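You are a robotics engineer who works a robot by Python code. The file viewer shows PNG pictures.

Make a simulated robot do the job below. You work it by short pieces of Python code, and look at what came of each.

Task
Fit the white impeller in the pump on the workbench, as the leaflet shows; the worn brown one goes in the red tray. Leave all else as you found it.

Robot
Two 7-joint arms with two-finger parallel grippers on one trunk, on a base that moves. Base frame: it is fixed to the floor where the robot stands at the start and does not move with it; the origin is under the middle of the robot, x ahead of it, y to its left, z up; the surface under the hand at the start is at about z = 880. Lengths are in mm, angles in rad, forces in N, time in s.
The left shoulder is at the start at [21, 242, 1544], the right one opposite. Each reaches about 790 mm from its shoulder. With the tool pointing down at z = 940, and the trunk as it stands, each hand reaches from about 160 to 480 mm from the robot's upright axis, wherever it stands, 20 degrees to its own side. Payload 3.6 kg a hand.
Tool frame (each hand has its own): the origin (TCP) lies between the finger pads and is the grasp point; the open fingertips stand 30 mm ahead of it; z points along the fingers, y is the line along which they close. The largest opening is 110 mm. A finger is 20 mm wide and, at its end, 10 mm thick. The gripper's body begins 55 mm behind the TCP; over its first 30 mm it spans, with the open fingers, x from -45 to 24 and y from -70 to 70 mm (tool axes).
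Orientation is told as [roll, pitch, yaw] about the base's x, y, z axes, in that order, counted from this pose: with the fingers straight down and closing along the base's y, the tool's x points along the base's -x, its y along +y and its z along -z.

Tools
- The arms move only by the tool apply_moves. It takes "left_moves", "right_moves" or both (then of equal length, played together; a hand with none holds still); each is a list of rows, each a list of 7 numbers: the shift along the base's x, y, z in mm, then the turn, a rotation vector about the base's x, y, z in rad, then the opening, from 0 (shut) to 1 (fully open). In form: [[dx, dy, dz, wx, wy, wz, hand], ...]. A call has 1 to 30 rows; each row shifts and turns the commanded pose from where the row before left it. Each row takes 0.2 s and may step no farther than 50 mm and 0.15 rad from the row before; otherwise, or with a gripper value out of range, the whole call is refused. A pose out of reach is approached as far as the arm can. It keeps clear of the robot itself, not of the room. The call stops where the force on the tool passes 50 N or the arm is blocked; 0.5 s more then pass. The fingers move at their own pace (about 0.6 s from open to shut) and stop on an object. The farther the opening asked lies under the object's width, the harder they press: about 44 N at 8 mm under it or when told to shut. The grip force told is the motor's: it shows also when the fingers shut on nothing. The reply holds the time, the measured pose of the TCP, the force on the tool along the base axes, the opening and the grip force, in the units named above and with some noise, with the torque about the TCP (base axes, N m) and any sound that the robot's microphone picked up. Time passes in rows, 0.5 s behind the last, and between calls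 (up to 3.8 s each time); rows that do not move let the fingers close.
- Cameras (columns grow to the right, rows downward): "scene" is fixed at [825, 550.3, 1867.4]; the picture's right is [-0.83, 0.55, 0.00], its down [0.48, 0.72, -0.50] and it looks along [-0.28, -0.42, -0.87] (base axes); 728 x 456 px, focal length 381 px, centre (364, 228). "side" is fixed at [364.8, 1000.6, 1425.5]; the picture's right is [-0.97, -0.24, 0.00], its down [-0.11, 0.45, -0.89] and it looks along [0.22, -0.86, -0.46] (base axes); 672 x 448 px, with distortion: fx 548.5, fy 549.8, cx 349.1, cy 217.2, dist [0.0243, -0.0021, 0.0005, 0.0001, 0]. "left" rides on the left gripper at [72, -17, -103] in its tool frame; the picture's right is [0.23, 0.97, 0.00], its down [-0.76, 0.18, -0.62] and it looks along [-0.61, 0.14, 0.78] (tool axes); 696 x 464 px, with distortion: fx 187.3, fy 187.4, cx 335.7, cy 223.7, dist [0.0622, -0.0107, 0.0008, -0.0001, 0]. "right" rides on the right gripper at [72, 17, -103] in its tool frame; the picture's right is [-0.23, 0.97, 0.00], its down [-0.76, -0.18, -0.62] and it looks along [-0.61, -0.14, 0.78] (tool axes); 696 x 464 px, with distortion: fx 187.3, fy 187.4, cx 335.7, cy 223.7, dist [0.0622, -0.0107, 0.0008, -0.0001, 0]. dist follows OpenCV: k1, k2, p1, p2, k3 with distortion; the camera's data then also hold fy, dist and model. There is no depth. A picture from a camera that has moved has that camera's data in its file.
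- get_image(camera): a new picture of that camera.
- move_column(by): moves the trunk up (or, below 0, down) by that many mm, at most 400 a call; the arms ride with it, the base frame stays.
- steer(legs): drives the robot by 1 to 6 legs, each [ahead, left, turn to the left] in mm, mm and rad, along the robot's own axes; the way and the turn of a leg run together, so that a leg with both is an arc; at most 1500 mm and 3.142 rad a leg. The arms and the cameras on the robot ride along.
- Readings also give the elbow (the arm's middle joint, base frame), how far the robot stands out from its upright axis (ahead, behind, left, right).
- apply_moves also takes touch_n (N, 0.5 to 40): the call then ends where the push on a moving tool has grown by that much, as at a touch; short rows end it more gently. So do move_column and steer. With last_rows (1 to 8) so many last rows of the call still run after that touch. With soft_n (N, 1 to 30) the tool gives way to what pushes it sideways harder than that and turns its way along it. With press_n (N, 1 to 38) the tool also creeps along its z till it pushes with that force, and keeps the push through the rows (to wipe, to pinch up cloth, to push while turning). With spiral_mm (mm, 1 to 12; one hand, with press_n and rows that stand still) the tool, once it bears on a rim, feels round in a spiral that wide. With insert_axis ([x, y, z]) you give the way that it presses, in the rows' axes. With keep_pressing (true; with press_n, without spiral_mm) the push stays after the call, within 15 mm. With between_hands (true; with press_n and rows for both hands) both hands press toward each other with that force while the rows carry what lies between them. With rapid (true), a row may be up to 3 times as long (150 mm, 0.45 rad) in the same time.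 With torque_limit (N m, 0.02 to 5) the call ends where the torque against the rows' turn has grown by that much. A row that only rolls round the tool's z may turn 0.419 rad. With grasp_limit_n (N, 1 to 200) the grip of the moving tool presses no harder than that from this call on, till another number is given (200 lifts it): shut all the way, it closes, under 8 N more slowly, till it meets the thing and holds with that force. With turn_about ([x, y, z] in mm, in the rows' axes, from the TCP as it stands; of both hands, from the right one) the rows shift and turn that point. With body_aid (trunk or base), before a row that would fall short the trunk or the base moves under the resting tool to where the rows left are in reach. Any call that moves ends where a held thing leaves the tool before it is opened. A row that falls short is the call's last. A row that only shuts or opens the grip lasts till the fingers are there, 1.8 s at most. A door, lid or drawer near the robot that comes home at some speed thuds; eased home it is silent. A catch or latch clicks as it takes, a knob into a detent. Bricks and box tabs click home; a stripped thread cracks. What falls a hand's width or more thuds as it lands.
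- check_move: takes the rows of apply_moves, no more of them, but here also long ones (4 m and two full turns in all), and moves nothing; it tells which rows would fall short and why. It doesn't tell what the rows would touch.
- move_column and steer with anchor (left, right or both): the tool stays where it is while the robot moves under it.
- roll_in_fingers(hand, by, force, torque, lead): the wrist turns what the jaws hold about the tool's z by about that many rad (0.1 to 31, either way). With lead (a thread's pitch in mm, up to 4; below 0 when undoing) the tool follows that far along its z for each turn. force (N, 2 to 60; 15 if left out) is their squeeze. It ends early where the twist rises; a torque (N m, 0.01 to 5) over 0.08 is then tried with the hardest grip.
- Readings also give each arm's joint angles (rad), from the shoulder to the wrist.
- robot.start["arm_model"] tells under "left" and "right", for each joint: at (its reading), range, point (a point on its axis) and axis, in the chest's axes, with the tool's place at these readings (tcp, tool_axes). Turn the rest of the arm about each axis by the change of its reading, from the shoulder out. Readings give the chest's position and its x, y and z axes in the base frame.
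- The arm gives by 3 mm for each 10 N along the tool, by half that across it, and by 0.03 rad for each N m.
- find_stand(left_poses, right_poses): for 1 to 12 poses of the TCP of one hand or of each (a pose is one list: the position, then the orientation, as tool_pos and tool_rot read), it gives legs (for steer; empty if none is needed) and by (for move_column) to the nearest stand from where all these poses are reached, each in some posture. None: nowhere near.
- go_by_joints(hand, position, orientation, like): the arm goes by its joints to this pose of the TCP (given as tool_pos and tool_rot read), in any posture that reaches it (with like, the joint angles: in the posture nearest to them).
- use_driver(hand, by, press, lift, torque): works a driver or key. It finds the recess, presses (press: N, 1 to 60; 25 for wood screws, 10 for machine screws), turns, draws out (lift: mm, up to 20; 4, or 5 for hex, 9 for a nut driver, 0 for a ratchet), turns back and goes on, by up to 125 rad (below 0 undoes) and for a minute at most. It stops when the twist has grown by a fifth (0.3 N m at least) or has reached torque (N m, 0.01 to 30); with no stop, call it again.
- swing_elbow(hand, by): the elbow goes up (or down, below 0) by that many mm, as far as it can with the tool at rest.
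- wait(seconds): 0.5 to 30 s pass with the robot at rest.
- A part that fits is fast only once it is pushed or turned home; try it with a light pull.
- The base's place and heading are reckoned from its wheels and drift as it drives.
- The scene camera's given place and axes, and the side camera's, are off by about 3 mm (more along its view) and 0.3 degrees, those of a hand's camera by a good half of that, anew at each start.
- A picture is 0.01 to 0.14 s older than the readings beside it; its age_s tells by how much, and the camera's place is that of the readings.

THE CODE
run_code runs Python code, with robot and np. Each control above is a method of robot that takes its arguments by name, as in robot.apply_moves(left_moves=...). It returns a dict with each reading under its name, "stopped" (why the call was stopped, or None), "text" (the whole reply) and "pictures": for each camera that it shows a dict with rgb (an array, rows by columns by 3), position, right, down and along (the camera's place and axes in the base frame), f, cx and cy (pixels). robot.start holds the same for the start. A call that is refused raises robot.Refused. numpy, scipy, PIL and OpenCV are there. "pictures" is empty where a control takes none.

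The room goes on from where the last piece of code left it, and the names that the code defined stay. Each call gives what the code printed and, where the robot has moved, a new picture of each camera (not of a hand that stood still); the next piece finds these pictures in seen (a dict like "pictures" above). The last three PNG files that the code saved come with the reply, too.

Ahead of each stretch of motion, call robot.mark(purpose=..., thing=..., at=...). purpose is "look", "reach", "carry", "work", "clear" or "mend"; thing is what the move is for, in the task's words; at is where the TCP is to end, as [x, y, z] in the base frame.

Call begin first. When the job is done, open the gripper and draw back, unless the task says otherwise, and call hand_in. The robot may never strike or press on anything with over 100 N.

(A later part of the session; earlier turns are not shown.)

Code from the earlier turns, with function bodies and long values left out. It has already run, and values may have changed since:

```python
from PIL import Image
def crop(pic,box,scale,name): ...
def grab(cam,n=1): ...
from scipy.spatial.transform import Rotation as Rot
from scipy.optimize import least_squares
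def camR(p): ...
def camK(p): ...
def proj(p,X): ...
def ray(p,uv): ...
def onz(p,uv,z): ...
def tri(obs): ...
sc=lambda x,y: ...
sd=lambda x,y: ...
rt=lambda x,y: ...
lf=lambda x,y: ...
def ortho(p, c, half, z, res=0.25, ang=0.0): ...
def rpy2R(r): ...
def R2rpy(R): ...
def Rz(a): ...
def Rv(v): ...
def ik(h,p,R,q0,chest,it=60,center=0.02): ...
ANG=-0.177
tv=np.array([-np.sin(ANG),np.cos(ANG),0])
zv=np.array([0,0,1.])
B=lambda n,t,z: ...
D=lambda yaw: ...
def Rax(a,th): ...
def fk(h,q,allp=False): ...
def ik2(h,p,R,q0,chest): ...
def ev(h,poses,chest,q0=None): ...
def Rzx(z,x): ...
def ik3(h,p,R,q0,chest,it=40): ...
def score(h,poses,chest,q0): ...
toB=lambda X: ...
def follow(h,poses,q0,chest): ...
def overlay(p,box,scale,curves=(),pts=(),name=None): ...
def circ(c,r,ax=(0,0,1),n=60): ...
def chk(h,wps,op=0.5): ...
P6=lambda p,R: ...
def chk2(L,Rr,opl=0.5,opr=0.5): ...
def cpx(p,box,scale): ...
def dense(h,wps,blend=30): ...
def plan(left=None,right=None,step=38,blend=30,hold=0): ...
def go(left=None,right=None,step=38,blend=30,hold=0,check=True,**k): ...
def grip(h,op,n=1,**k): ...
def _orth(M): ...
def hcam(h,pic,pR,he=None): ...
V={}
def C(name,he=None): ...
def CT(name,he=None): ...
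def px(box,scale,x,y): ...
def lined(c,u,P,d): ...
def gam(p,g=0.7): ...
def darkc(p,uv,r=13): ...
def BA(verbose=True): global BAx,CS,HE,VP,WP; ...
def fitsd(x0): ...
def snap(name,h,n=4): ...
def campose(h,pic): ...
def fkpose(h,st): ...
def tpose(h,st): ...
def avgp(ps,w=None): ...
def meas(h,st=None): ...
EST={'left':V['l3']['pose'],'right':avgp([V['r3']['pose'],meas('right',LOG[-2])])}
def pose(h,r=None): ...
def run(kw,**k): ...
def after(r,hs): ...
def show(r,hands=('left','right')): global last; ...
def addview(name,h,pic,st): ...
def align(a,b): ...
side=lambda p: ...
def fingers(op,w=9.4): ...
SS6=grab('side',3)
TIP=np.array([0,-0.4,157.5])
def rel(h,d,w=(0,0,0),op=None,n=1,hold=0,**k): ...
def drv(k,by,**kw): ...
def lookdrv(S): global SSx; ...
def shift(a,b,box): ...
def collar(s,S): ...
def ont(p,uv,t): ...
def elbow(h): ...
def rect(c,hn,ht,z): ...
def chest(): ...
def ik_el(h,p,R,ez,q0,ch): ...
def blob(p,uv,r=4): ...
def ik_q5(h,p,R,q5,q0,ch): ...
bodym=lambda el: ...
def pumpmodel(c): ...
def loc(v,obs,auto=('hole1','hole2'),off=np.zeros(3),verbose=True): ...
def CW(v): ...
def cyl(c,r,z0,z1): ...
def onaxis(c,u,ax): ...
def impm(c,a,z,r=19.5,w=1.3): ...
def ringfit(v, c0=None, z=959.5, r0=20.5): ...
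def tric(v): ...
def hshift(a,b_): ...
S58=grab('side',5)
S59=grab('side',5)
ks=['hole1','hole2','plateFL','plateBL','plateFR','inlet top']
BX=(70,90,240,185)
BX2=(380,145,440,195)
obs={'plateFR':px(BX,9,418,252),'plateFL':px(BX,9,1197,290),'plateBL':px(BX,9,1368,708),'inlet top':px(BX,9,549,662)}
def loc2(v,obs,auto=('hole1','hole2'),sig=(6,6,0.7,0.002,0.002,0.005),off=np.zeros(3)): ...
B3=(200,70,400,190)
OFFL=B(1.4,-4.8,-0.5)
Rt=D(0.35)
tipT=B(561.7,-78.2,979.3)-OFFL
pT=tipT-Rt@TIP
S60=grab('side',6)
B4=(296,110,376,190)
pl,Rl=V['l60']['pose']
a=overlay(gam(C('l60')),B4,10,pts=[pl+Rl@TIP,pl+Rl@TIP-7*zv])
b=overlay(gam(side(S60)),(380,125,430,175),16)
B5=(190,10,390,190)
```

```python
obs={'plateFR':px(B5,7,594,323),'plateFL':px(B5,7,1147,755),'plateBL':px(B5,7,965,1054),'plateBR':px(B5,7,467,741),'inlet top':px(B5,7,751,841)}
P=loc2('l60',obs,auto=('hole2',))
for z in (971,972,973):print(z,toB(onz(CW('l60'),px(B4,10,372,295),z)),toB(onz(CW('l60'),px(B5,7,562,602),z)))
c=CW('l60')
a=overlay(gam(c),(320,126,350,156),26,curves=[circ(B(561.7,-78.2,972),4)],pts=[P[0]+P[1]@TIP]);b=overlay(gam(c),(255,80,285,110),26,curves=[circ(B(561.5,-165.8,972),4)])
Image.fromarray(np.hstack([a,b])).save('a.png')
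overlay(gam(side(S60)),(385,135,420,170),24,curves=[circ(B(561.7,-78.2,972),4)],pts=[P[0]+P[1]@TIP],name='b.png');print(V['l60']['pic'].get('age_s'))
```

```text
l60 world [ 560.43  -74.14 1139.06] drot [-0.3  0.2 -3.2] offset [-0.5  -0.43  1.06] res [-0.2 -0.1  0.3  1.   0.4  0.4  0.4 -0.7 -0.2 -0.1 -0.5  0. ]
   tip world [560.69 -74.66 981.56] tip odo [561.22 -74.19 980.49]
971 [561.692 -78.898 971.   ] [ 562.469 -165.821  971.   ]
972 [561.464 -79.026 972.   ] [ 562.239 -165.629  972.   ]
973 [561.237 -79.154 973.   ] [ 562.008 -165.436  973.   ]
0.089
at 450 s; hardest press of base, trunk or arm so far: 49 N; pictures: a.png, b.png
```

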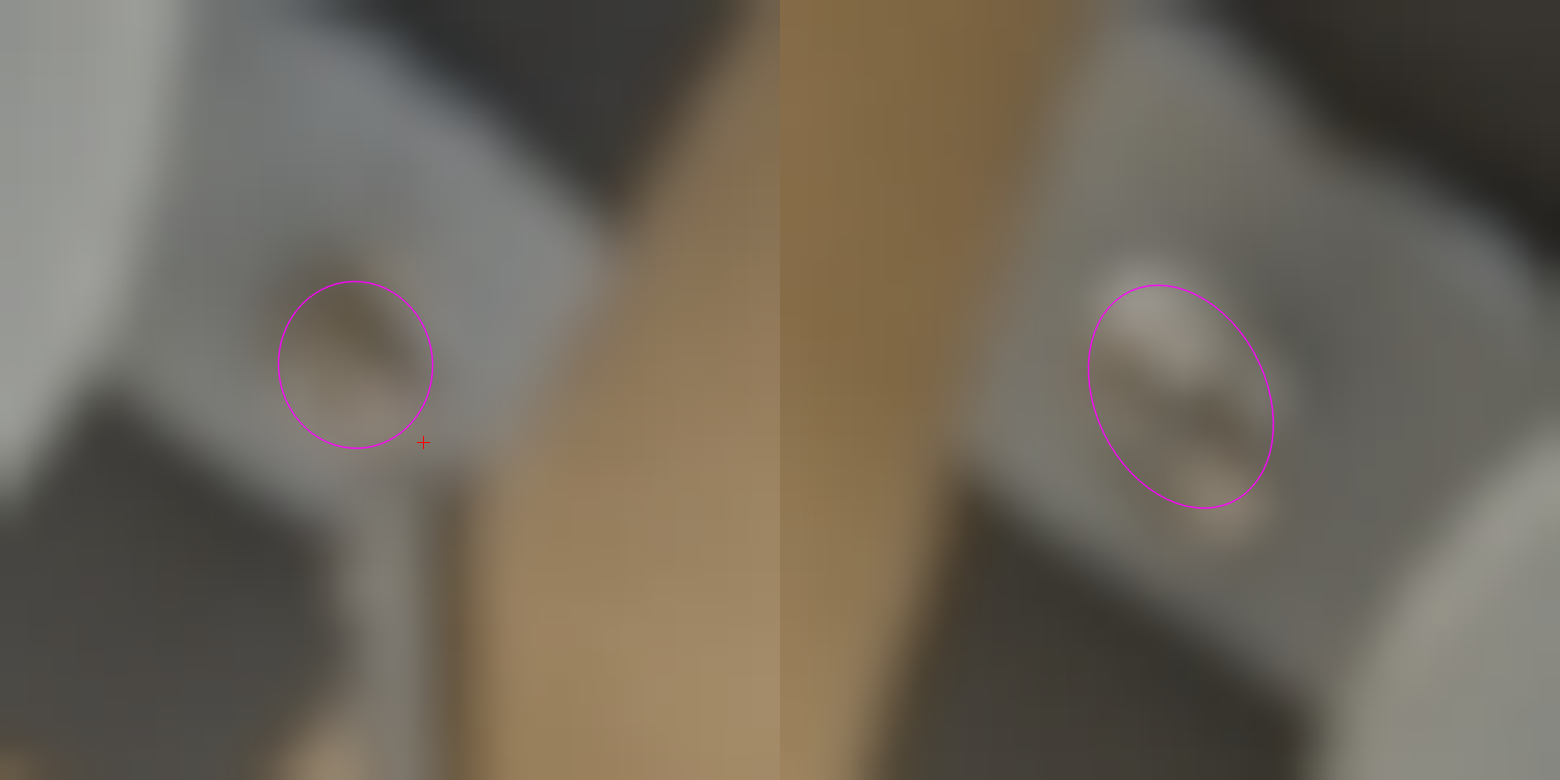

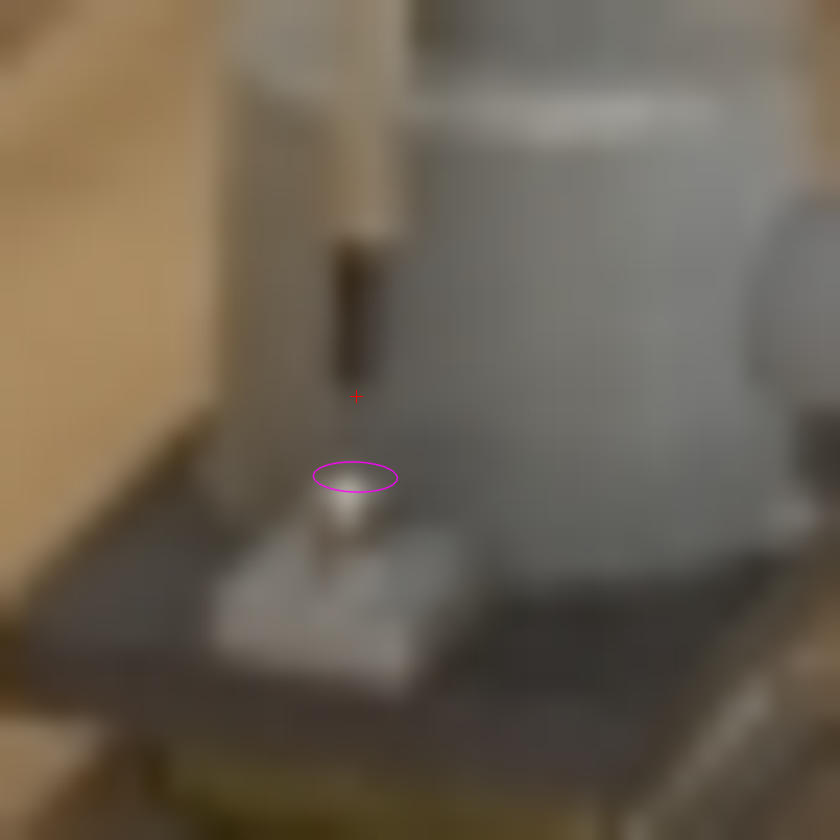

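```python
d=B(0.9,-3.3,-4.0)
rel('left',d,n=2)
snap('l61','left',6);pl,Rl=V['l61']['pose']
s_=shift(V['l60']['pic'],V['l61']['pic'],(340,108,362,130));print('plate shift px',s_)
c=CW('l60');P=V['l60']['wpose']
exp=proj(hcam('left',V['l60']['pic'],(P[0]+d,P[1])),WP['plateFL'])[0]-proj(c,WP['plateFL'])[0];print('expected',exp)
TURN={'L':[],'R':[]}
if np.linalg.norm(s_-exp)<0.9:
    robot.mark(purpose='work',thing='left housing screw: drive it in',at=[float(x) for x in pl-14*zv])
    r=drv('L',50)
    lookdrv(B(561.7,-78.2,969));print(elbow('left'))
else:
    overlay(gam(C('l61')),B4,10,pts=[pl+Rl@TIP,pl+Rl@TIP-6*zv],name='a.png')
```

```text
t 450.4 stopped: None chest z 1473.3
  left est [ 561.4  -77.  1133.7] read [ 560.7  -77.3 1133.8] fk [ 560.9  -77.4 1133.7] rot [-0.002, -0.002, 0.17] 
     F [0.1, 0.3, -0.5] T [-0.01, -0.01, -0.02] open 28.7 grip 43.5 q [ 1.06  0.41 -1.48  1.9   1.72 -1.96  2.44]
   ["left joints allow a turn about the tool's z of: [5.585, -0.524]", 'hardest press of base, trunk or arm so far: 49 N', 'stops so far: 1']
plate shift px [0.984 0.99 ]
expected [2.636 1.499]
at 450 s; hardest press of base, trunk or arm so far: 49 N; pictures: scene, left, side, a.png
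```

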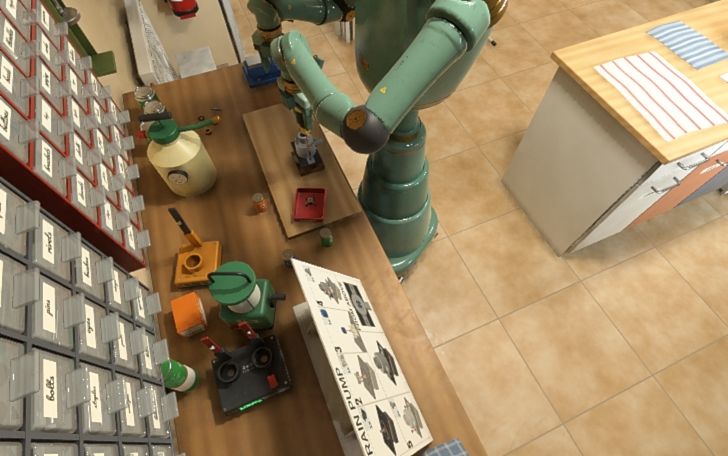

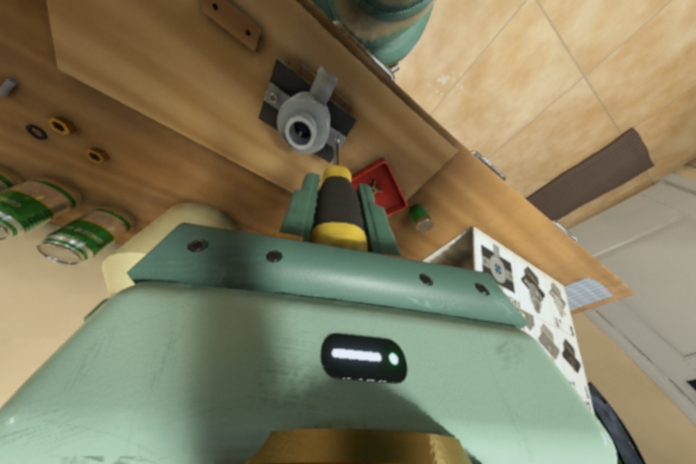

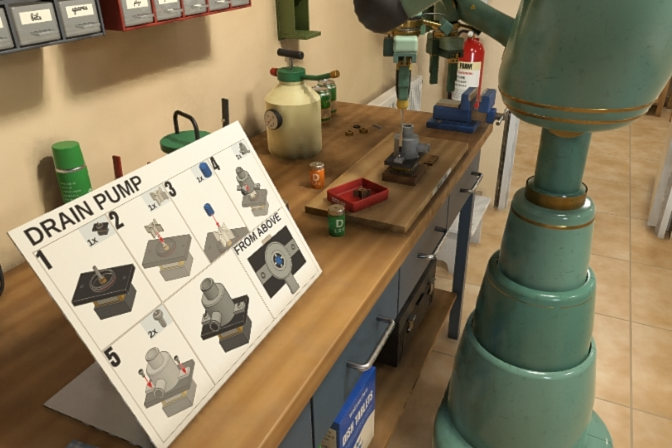

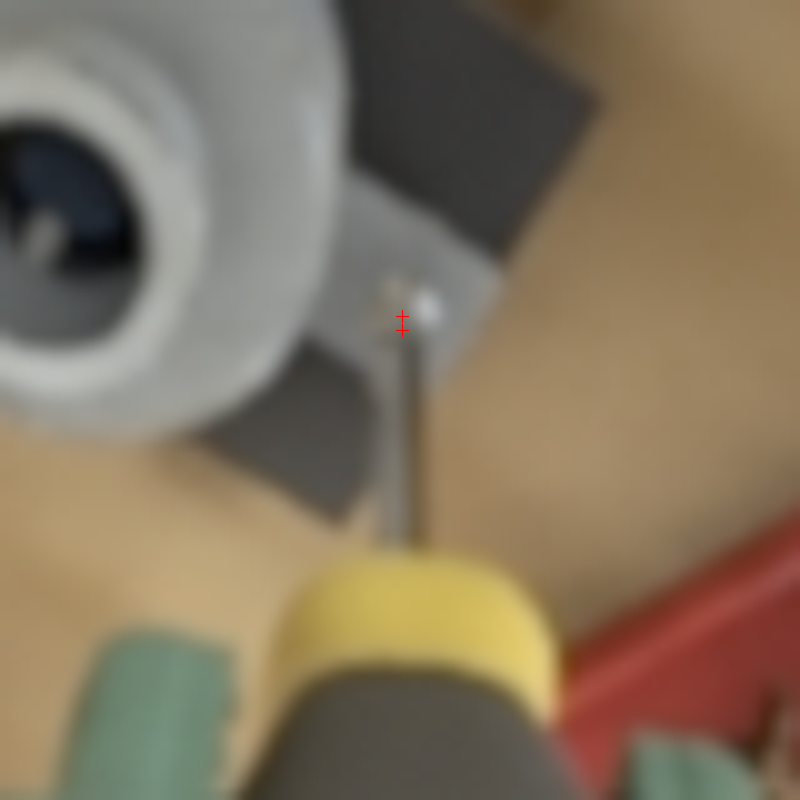

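```python
robot.mark(purpose='work',thing='left housing screw: drive it in',at=[float(x) for x in pl-12*zv])
r=drv('L',50)
lookdrv(B(561.7,-78.2,969));print(elbow('left'))
```

```text
t 514.8 stopped: None chest z 1472.9
  left est [ 561.4  -75.  1125.6] read [ 560.9  -74.9 1125.6] fk [ 561.9  -75.1 1125.5] rot [0.003, -0.003, 1.862] 
     F [0.0, 0.0, 0.1] T [-0.02, 0.01, -0.01] open 28.7 grip 43.8 q [ 1.25  0.4  -1.72  1.88  1.71 -1.69 -2.2 ]
   ['hardest press of base, trunk or arm so far: 49 N', 'stops so far: 1', 'turned: 17.244']
[17.244]
tip [561.434 -74.879 968.422]
[304. 337. -97.]
at 515 s; hardest press of base, trunk or arm so far: 49 N; pictures: scene, left, side, a.png
```

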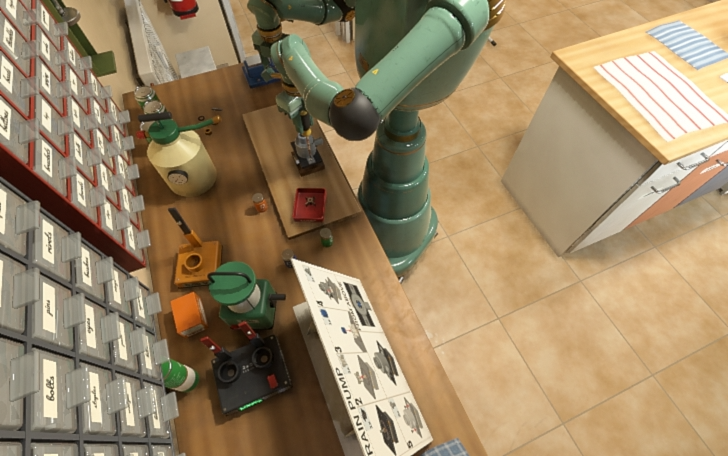

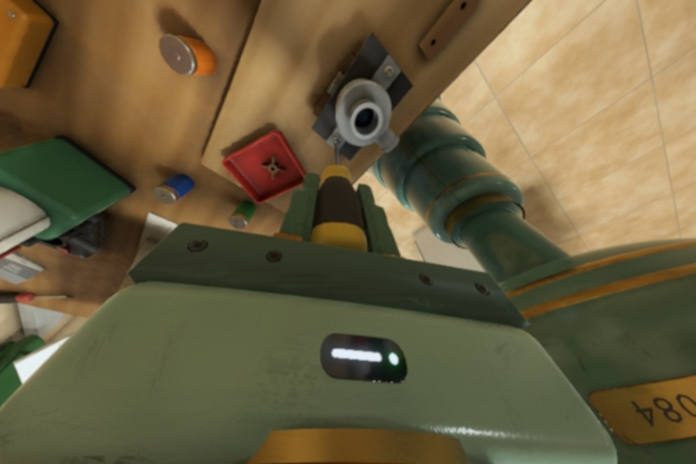

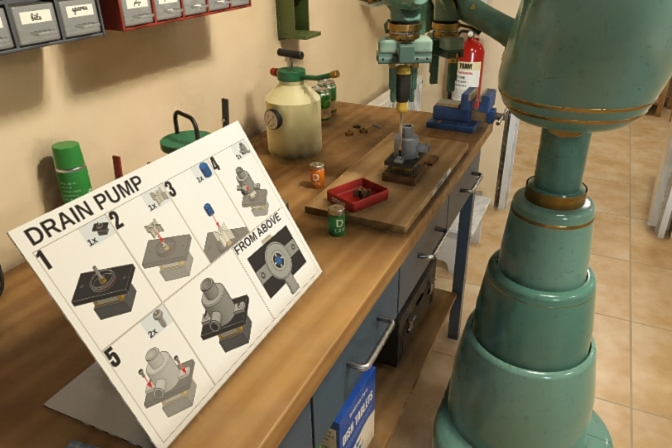

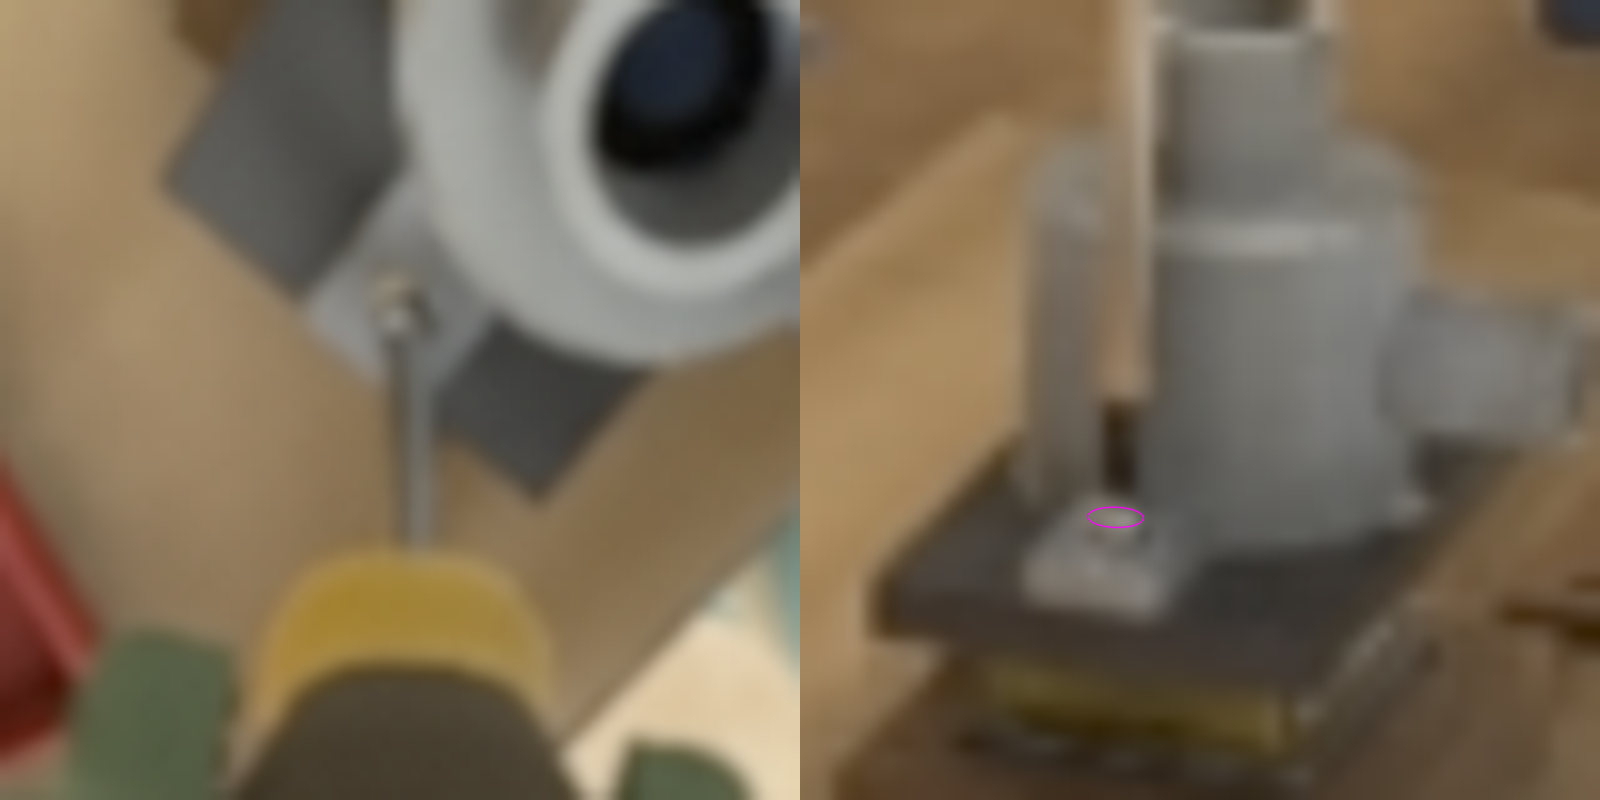

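```python
r=drv('L',50)
print(r['text'])
lookdrv(B(561.7,-78.2,969));print(elbow('left'))
```

```text
t 542.3 stopped: the twist has grown chest z 1472.8
  left est [ 563.7  -78.3 1119.5] read [ 563.5  -78.9 1119.8] fk [ 564.   -77.8 1119.1] rot [-0.005, 0.001, -2.985] 
     F [1.2, 0.1, 1.4] T [-0.04, -0.02, 0.02] open 28.7 grip 43.6 q [ 1.39  0.36 -1.9   1.86  1.71 -1.5  -0.8 ]
   ['hardest press of base, trunk or arm so far: 49 N', 'stops so far: 1', 'turned: 8.098', 'stopped: the twist has grown']
[17.244, 8.098]
time: 542.3
left_tool_pos: [540.8, -176.9, 1119.8]
left_tool_rot: [-0.005, 0.001, -2.985]
left_ft_force: [1.2, 0.1, 1.4]
left_torque: [-0.04, -0.02, 0.02]
left_opening: 28.7
left_grip_force: 43.6
left_joint angles: [1.388, 0.358, -1.895, 1.861, 1.71, -1.497, -0.796]
left_elbow: [563.0, 94.9, 1408.0]
right_tool_pos: [478.5, -458.0, 1090.3]
right_tool_rot: [-0.001, 0.004, 0.626]
right_ft_force: [0.4, 0.9, 0.4]
right_torque: [-0.03, 0.0, -0.02]
right_opening: 77.0
right_grip_force: 0.2
right_joint angles: [0.089, 0.267, -0.223, 2.042, 2.208, 2.805, 1.454]
right_elbow: [212.2, -494.4, 1176.2]
trunk travel left (down, up): [-587.0, 176.0]
robot x, y, heading: [191.3, -168.2, -0.17]
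stands out: [434.0, 298.0, 388.0, 380.0]
chest position: [197.8, -171.4, 1472.8]
chest axes: [[0.9851, -0.1715, -0.0091], [0.1715, 0.9852, 0.0002], [0.009, -0.0018, 1.0]]
hardest press of base, trunk or arm so far: 49 N
stops so far: 1
turned: 8.098
stopped: the twist has grown
tip [563.646 -77.077 962.012]
[315. 325. -62.]
at 542 s; hardest press of base, trunk or arm so far: 49 N; pictures: scene, left, side, a.png
```

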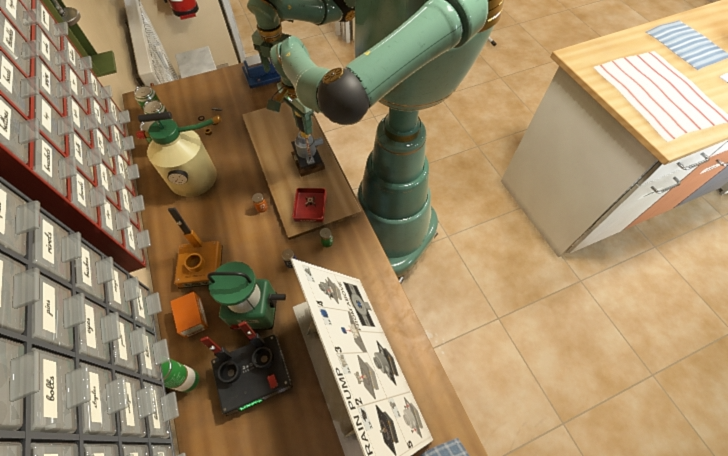

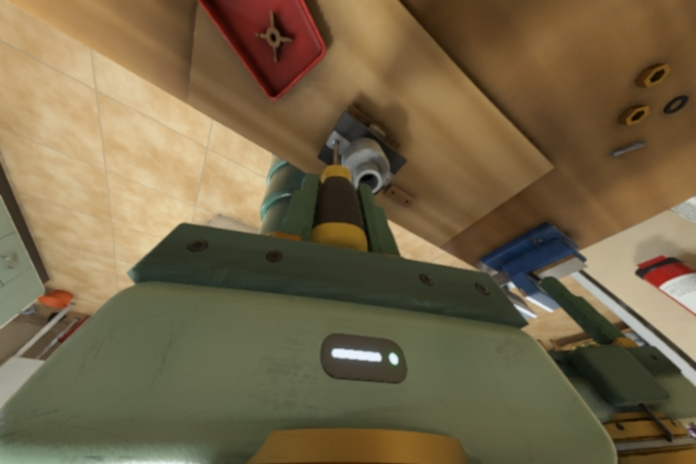

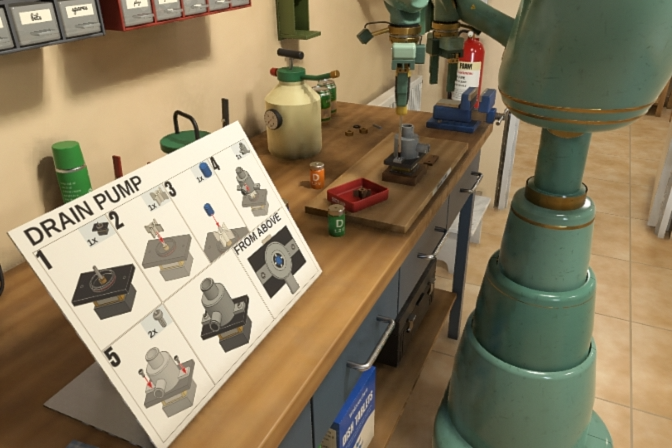

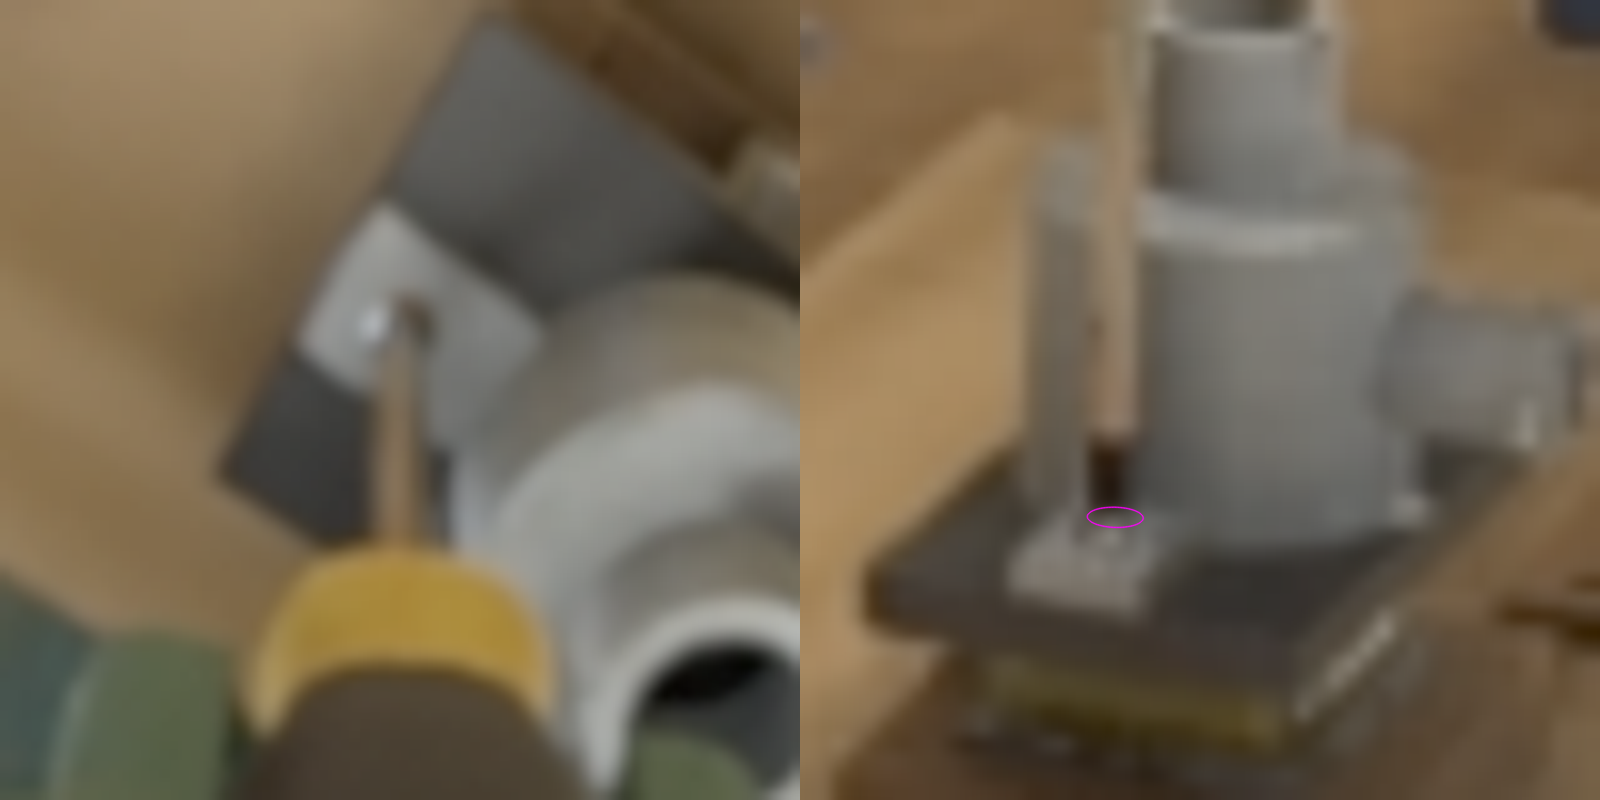

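```python
S62=SSx;snap('l62','left',6)
a=np.array(crop(gam(S58),(378,135,442,190),12,'a.png'));b=np.array(crop(gam(S62),(378,135,442,190),12,'a.png'))
Image.fromarray(np.hstack([a,b])).save('a.png')
B6=(300,90,430,215)
overlay(gam(C('l62')),B6,10,pts=[WP[k] for k in ks+['plateBR']],name='b.png')
for nm,bx in dict(plateBL=(381,156,389,166),plateFL=(405,160,416,172),ear=(392,159,404,165),spout=(424,141,432,154),nest=(379,170,388,182),inlet=(402,120,417,128)).items():print(nm,shift(S58,S62,bx).round(2))
```

```text
plateBL [-0.42 -0.32]
plateFL [-0.22 -0.23]
ear [-0.72 -0.11]
spout [ 0. -0.]
nest [ 0.01 -0.23]
inlet [ 0. -0.]
at 542 s; hardest press of base, trunk or arm so far: 49 N; pictures: a.png, b.png
```

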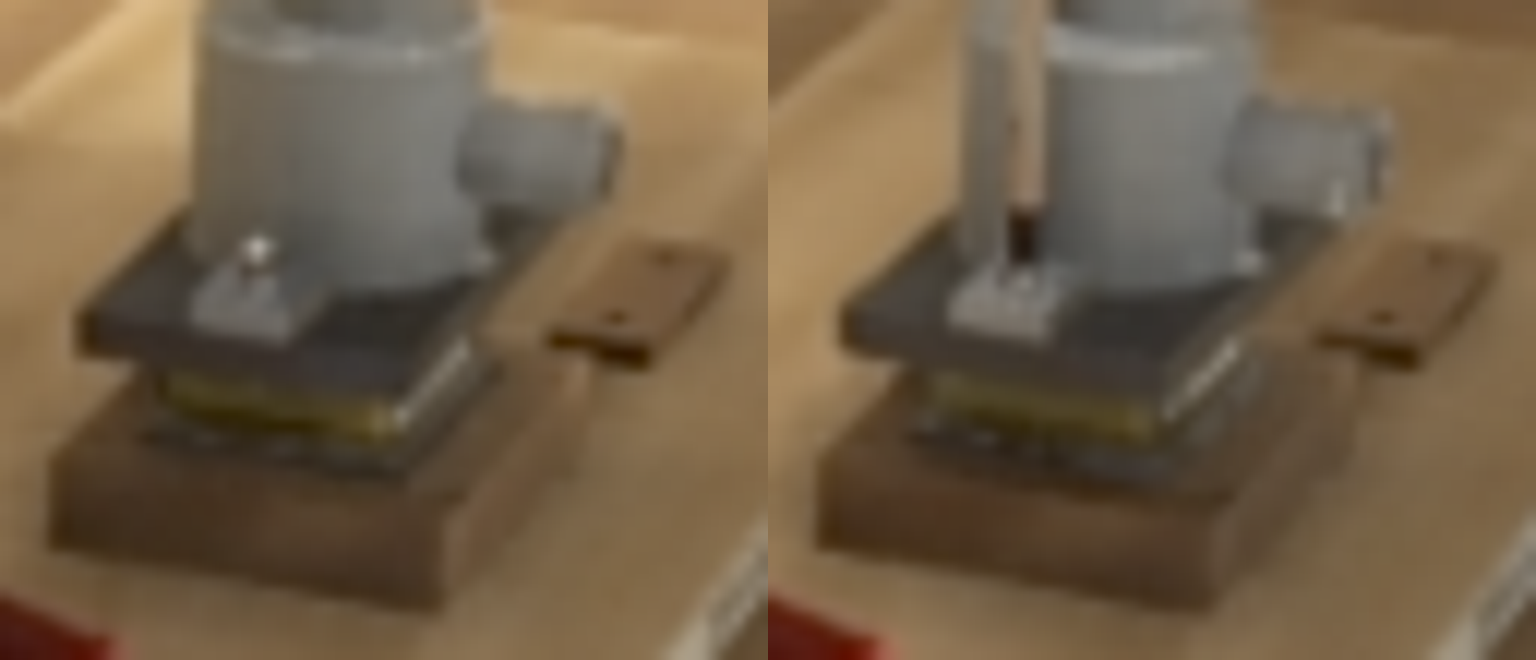

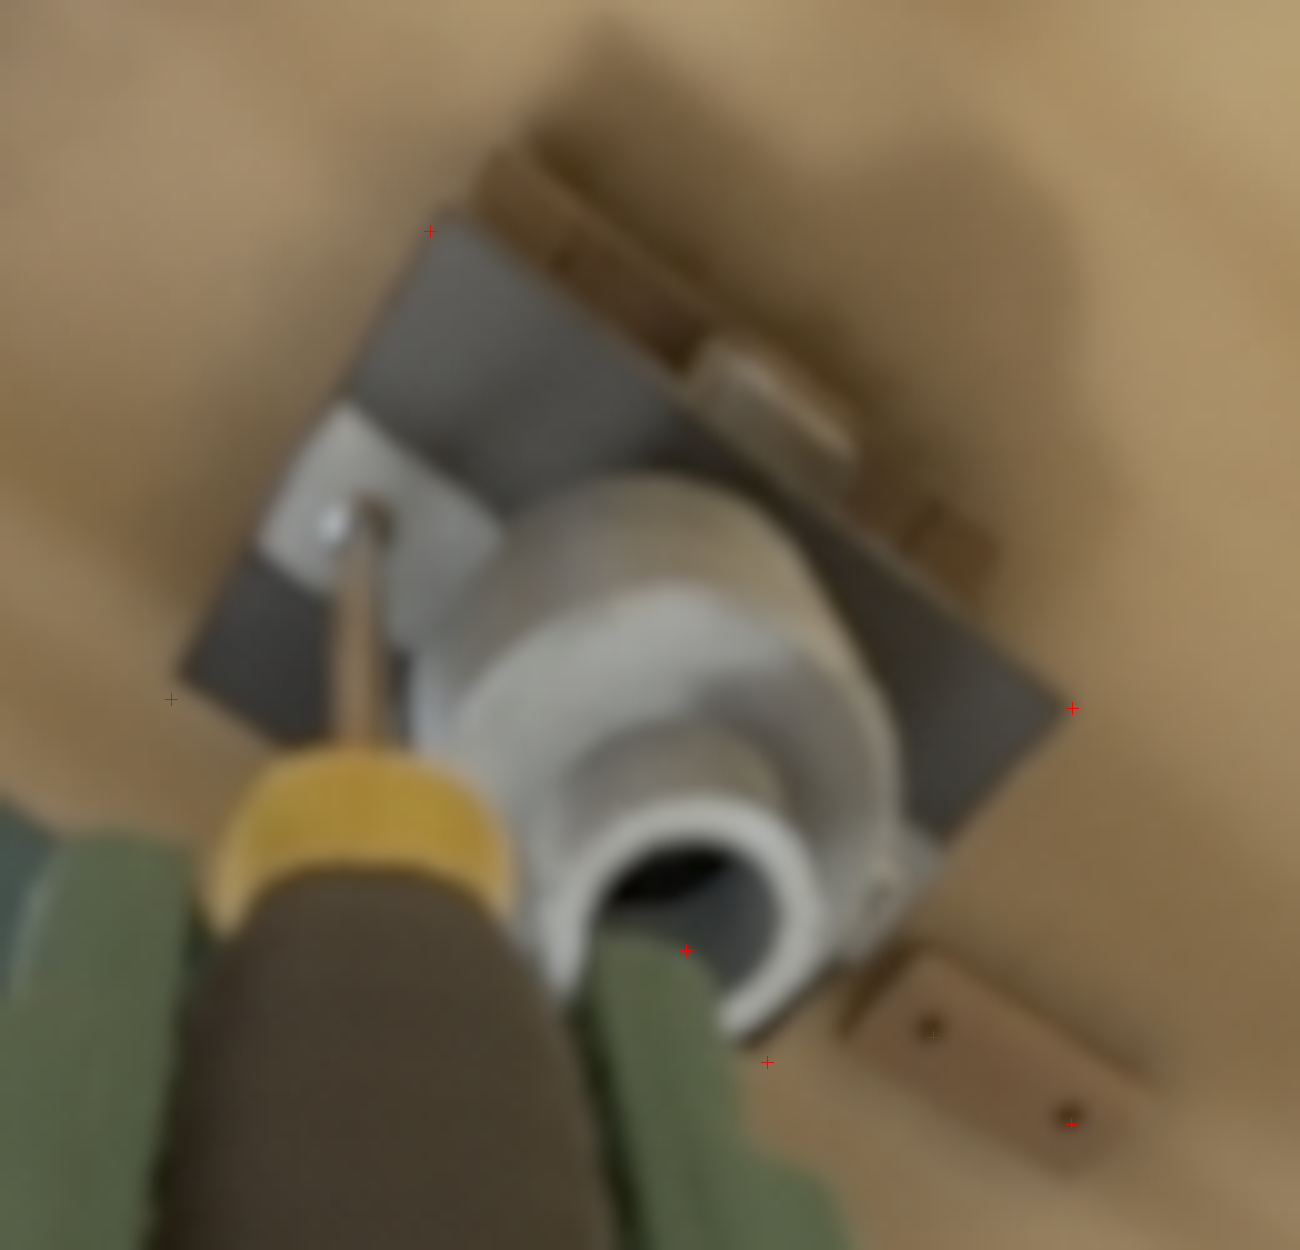

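```python
pl,Rl=EST['left'];y0=R2rpy(Rl)[2]-ANG;y1=0.35
Rt=D(y1);pT=B(560.9,-164.6,977.5)-Rt@TIP
wps=[(pl+24*zv,Rl)]
for u in (0.17,0.33,0.5,0.67,0.83):
    a=np.pi*u;wps.append((B(561.8+46*np.sin(a),-121.3+45*np.cos(a),1147),D(y0+(y1-y0)*u)))
wps+=[(pT+9*zv,Rt),(pT,Rt)]
robot.mark(purpose='reach',thing='right housing screw, with the screwdriver',at=[float(x) for x in pT])
go(left=wps,blend=8,step=38,hold=1)
snap('l63','left',6);S63=grab('side',6);print(elbow('left'))
pl,Rl=V['l63']['pose']
B7=(260,40,430,215)
overlay(gam(C('l63')),B7,8,pts=[WP[k] for k in ks+['plateBR']]+[pl+Rl@TIP,pl+Rl@TIP-6*zv],name='a.png')
a=np.array(crop(gam(S58),(385,140,425,175),13,'b.png'));b=np.array(crop(gam(S63),(385,140,425,175),13,'b.png'));c=np.array(crop(gam(SS6),(385,140,425,175),13,'b.png'))
Image.fromarray(np.hstack([a,b,c])).save('b.png')
a=overlay(gam(C('l63')),(321,126,351,156),26,pts=[pl+Rl@TIP,pl+Rl@TIP-6*zv]);p1,R1=V['l61']['pose'];b=overlay(gam(C('l61')),(321,126,351,156),26,pts=[p1+R1@TIP,p1+R1@TIP-6*zv])
Image.fromarray(np.hstack([a,b])).save('c.png')
```

```text
t 548.3 stopped: None chest z 1472.9
  left est [ 559.7 -164.2 1134.6] read [ 559.1 -164.8 1134.9] fk [ 559.6 -163.6 1134.2] rot [0.004, -0.001, 0.162] 
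     F [0.1, -1.1, -0.8] T [0.04, 0.03, 0.02] open 28.7 grip 43.9 q [ 1.66 -0.02 -2.14  1.69  1.91 -1.17  2.33]
   ["left joints allow a turn about the tool's z of: [5.411, -1.047]", 'hardest press of base, trunk or arm so far: 49 N', 'stops so far: 1']
[332. 211.  13.]
at 548 s; hardest press of base, trunk or arm so far: 49 N; pictures: scene, left, side, a.png, b.png, c.png
```

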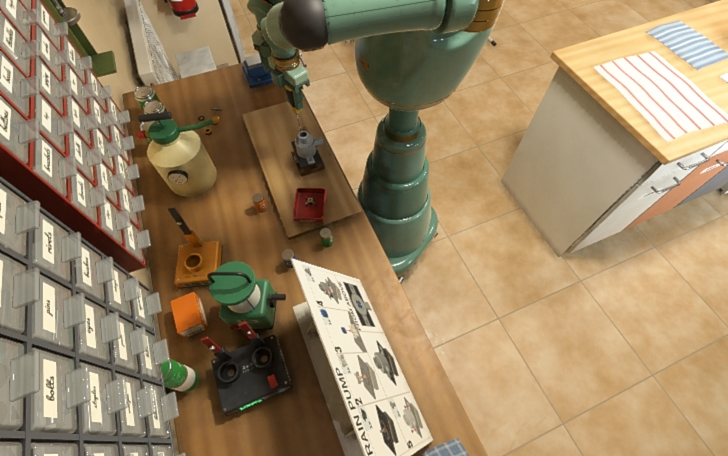

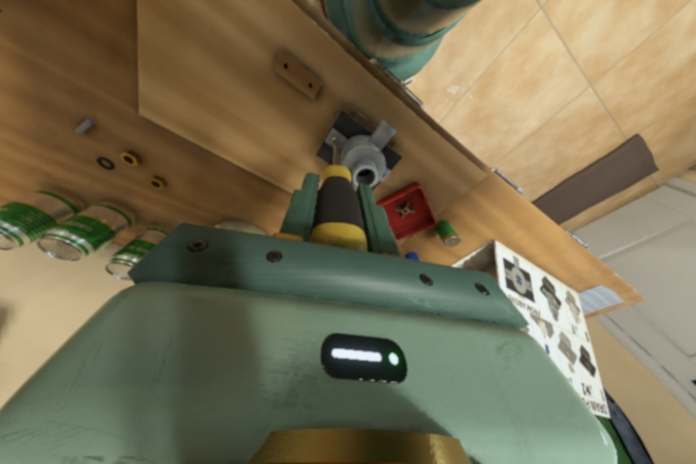

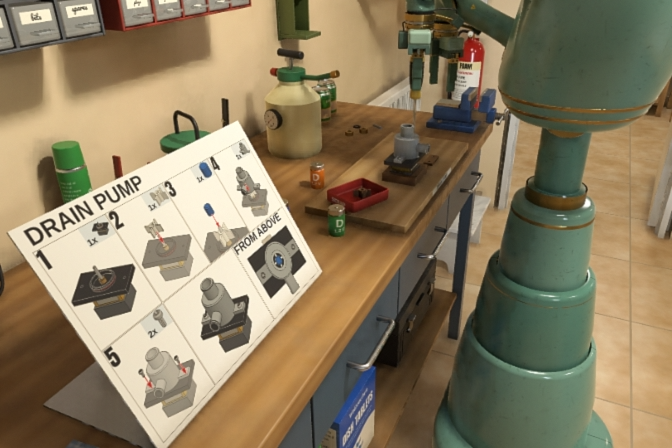

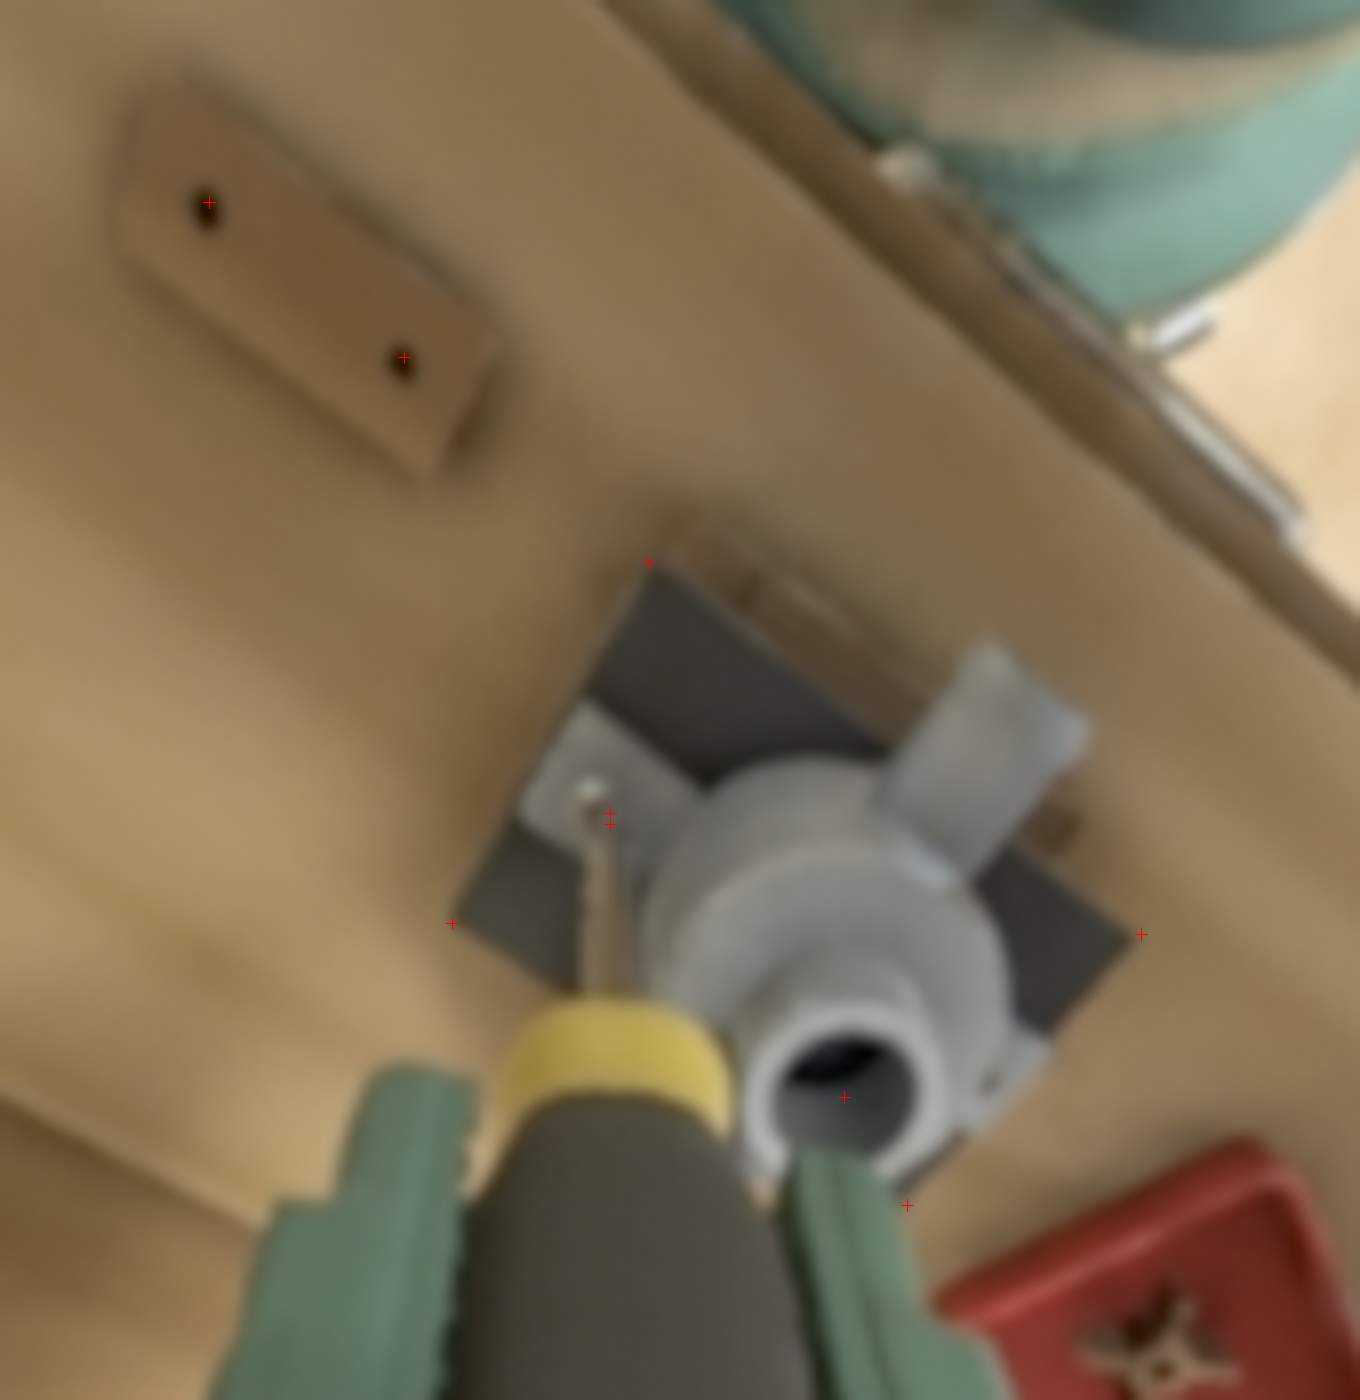

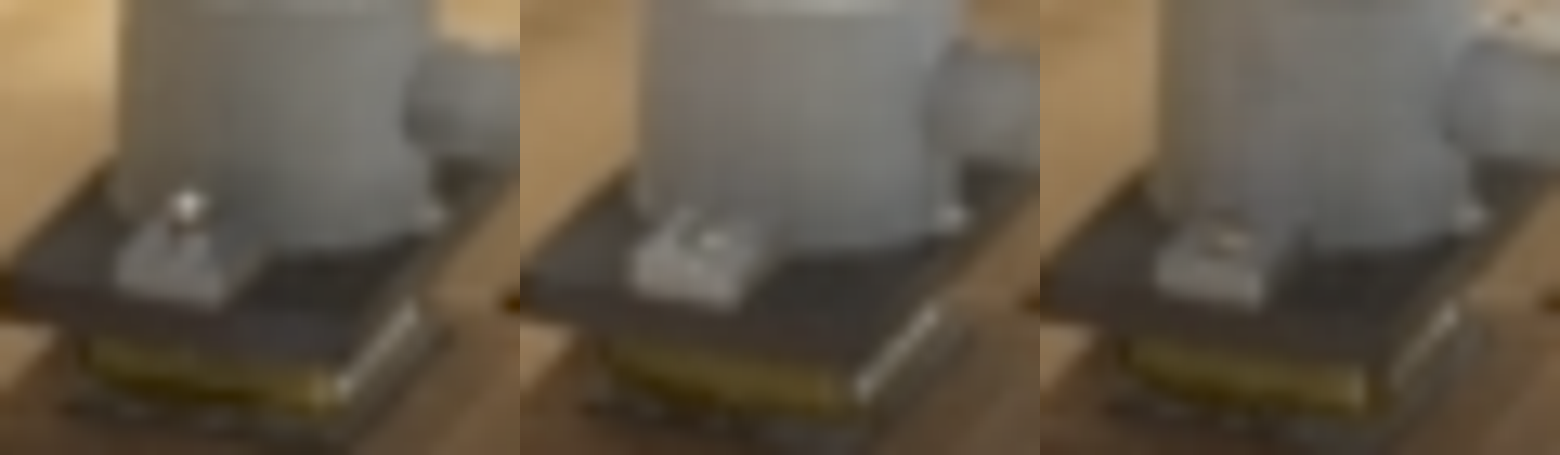

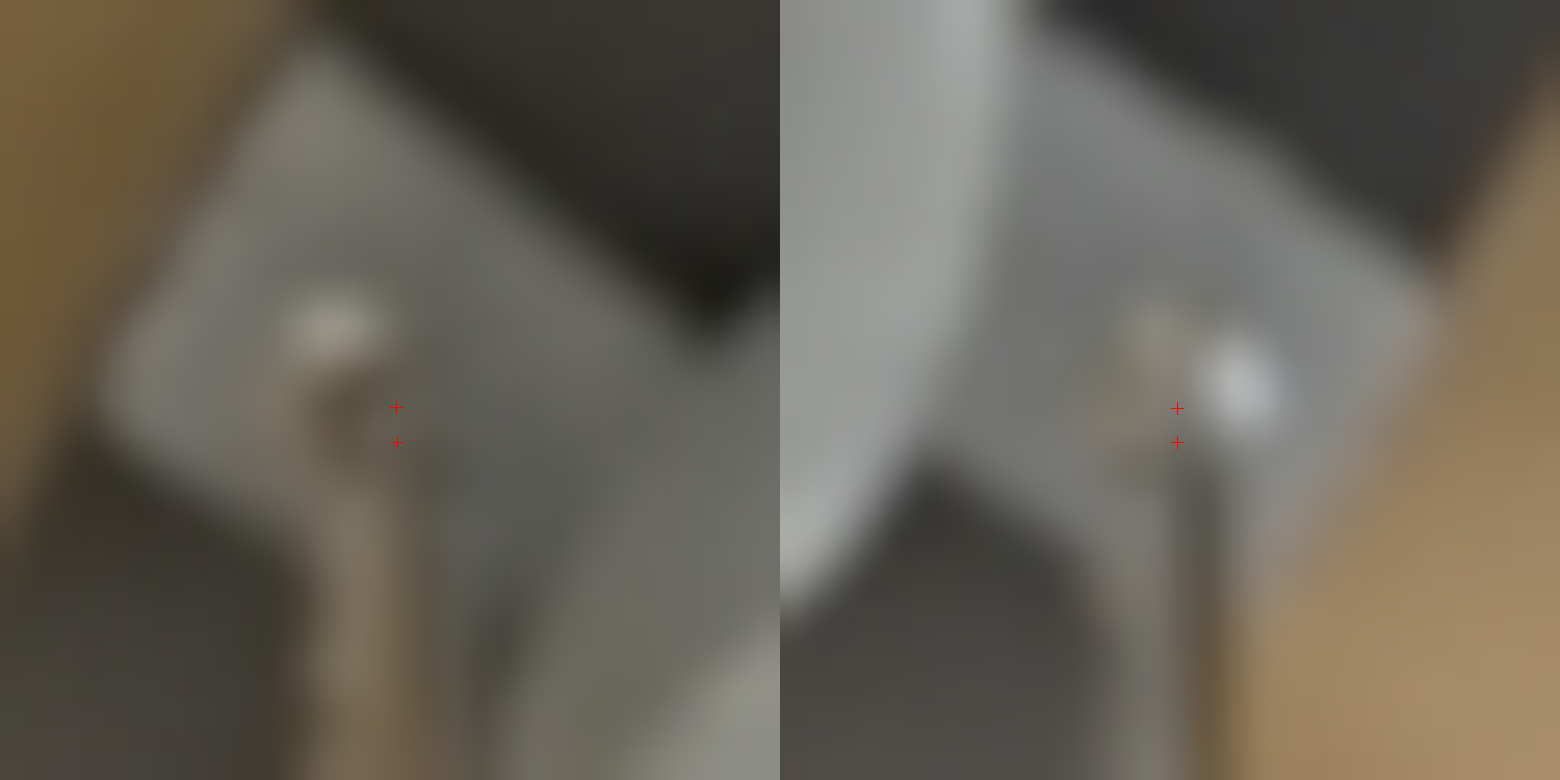

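```python
am=robot.start['arm_model']['left']
def elb(q):
    P_=np.array(am['point'][3],float)
    for j in (2,1,0):
        a=np.array(am['axis'][j]);a=a/np.linalg.norm(a);c=np.array(am['point'][j]);P_=c+Rv(a*(q[j]-am['at'][j]))@(P_-c)
    return P_
q0=np.array(last['left_joint angles']);p0,R0=fk('left',q0);print(elb(q0))
for sgn in (1,-1):
  q=q0.copy()
  for dz in (20,40,60,80,100,120):
    f=lambda x:np.r_[fk('left',x)[0]-p0,300*Rot.from_matrix(fk('left',x)[1]@R0.T).as_rotvec(),0.1*(elb(x)[2]-elb(q0)[2]-sgn*dz)]
    q=least_squares(f,q).x;print(sgn*dz,q.round(2),elb(q).round())
```

```text
[331.08  210.764  11.655]
20 [ 1.73 -0.07 -2.23  1.69  1.95 -1.05  2.29] [328. 196.  32.]
40 [ 1.8  -0.13 -2.31  1.69  2.01 -0.93  2.23] [322. 179.  52.]
60 [ 1.88 -0.21 -2.4   1.69  2.1  -0.8   2.15] [313. 158.  72.]
80 [ 1.97 -0.31 -2.51  1.69  2.26 -0.64  2.  ] [297. 129.  92.]
100 [ 2.1  -0.51 -2.68  1.69  2.77 -0.44  1.55] [262.  78. 112.]
120 [ 2.16 -0.62 -2.77  1.69  3.21 -0.4   1.18] [240.  51. 115.]
-20 [ 1.59  0.02 -2.07  1.69  1.87 -1.27  2.37] [332. 223.  -8.]
-40 [ 1.52  0.06 -1.99  1.69  1.84 -1.38  2.39] [331. 232. -28.]
-60 [ 1.45  0.08 -1.91  1.69  1.82 -1.48  2.42] [329. 240. -48.]
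-80 [ 1.37  0.11 -1.83  1.69  1.79 -1.58  2.44] [325. 247. -68.]
-100 [ 1.3   0.12 -1.75  1.69  1.77 -1.68  2.46] [320. 251. -88.]
-120 [ 1.23  0.13 -1.67  1.69  1.76 -1.78  2.48] [ 313.  254. -108.]
at 548 s; hardest press of base, trunk or arm so far: 49 N; pictures: none, as the robot has not moved
```

```python
robot.mark(purpose='reach',thing='right housing screw, with the screwdriver',at=[float(x) for x in EST['left'][0]])
r=after(robot.swing_elbow(hand='left',by=-100),['left']);print(elbow('left'))
snap('l64','left',6);pl,Rl=V['l64']['pose']
a=overlay(gam(C('l64')),(321,126,351,156),26,pts=[pl+Rl@TIP,pl+Rl@TIP-6*zv]);p1,R1=V['l63']['pose'];b=overlay(gam(C('l63')),(321,126,351,156),26,pts=[p1+R1@TIP,p1+R1@TIP-6*zv])
Image.fromarray(np.hstack([a,b])).save('c.png')
```

```text
t 549.4 stopped: None chest z 1472.9
  left est [ 559.4 -164.2 1134.8] read [ 559.2 -164.6 1135.2] fk [ 559.6 -163.8 1134.3] rot [0.001, -0.002, 0.17] 
     F [0.4, -0.4, -0.7] T [-0.06, 0.05, 0.01] open 28.7 grip 43.7 q [ 1.3   0.12 -1.75  1.68  1.78 -1.68  2.47]
   ['hardest press of base, trunk or arm so far: 49 N', 'stops so far: 1']
[316. 248. -88.]
at 549 s; hardest press of base, trunk or arm so far: 49 N; pictures: scene, side, c.png
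```

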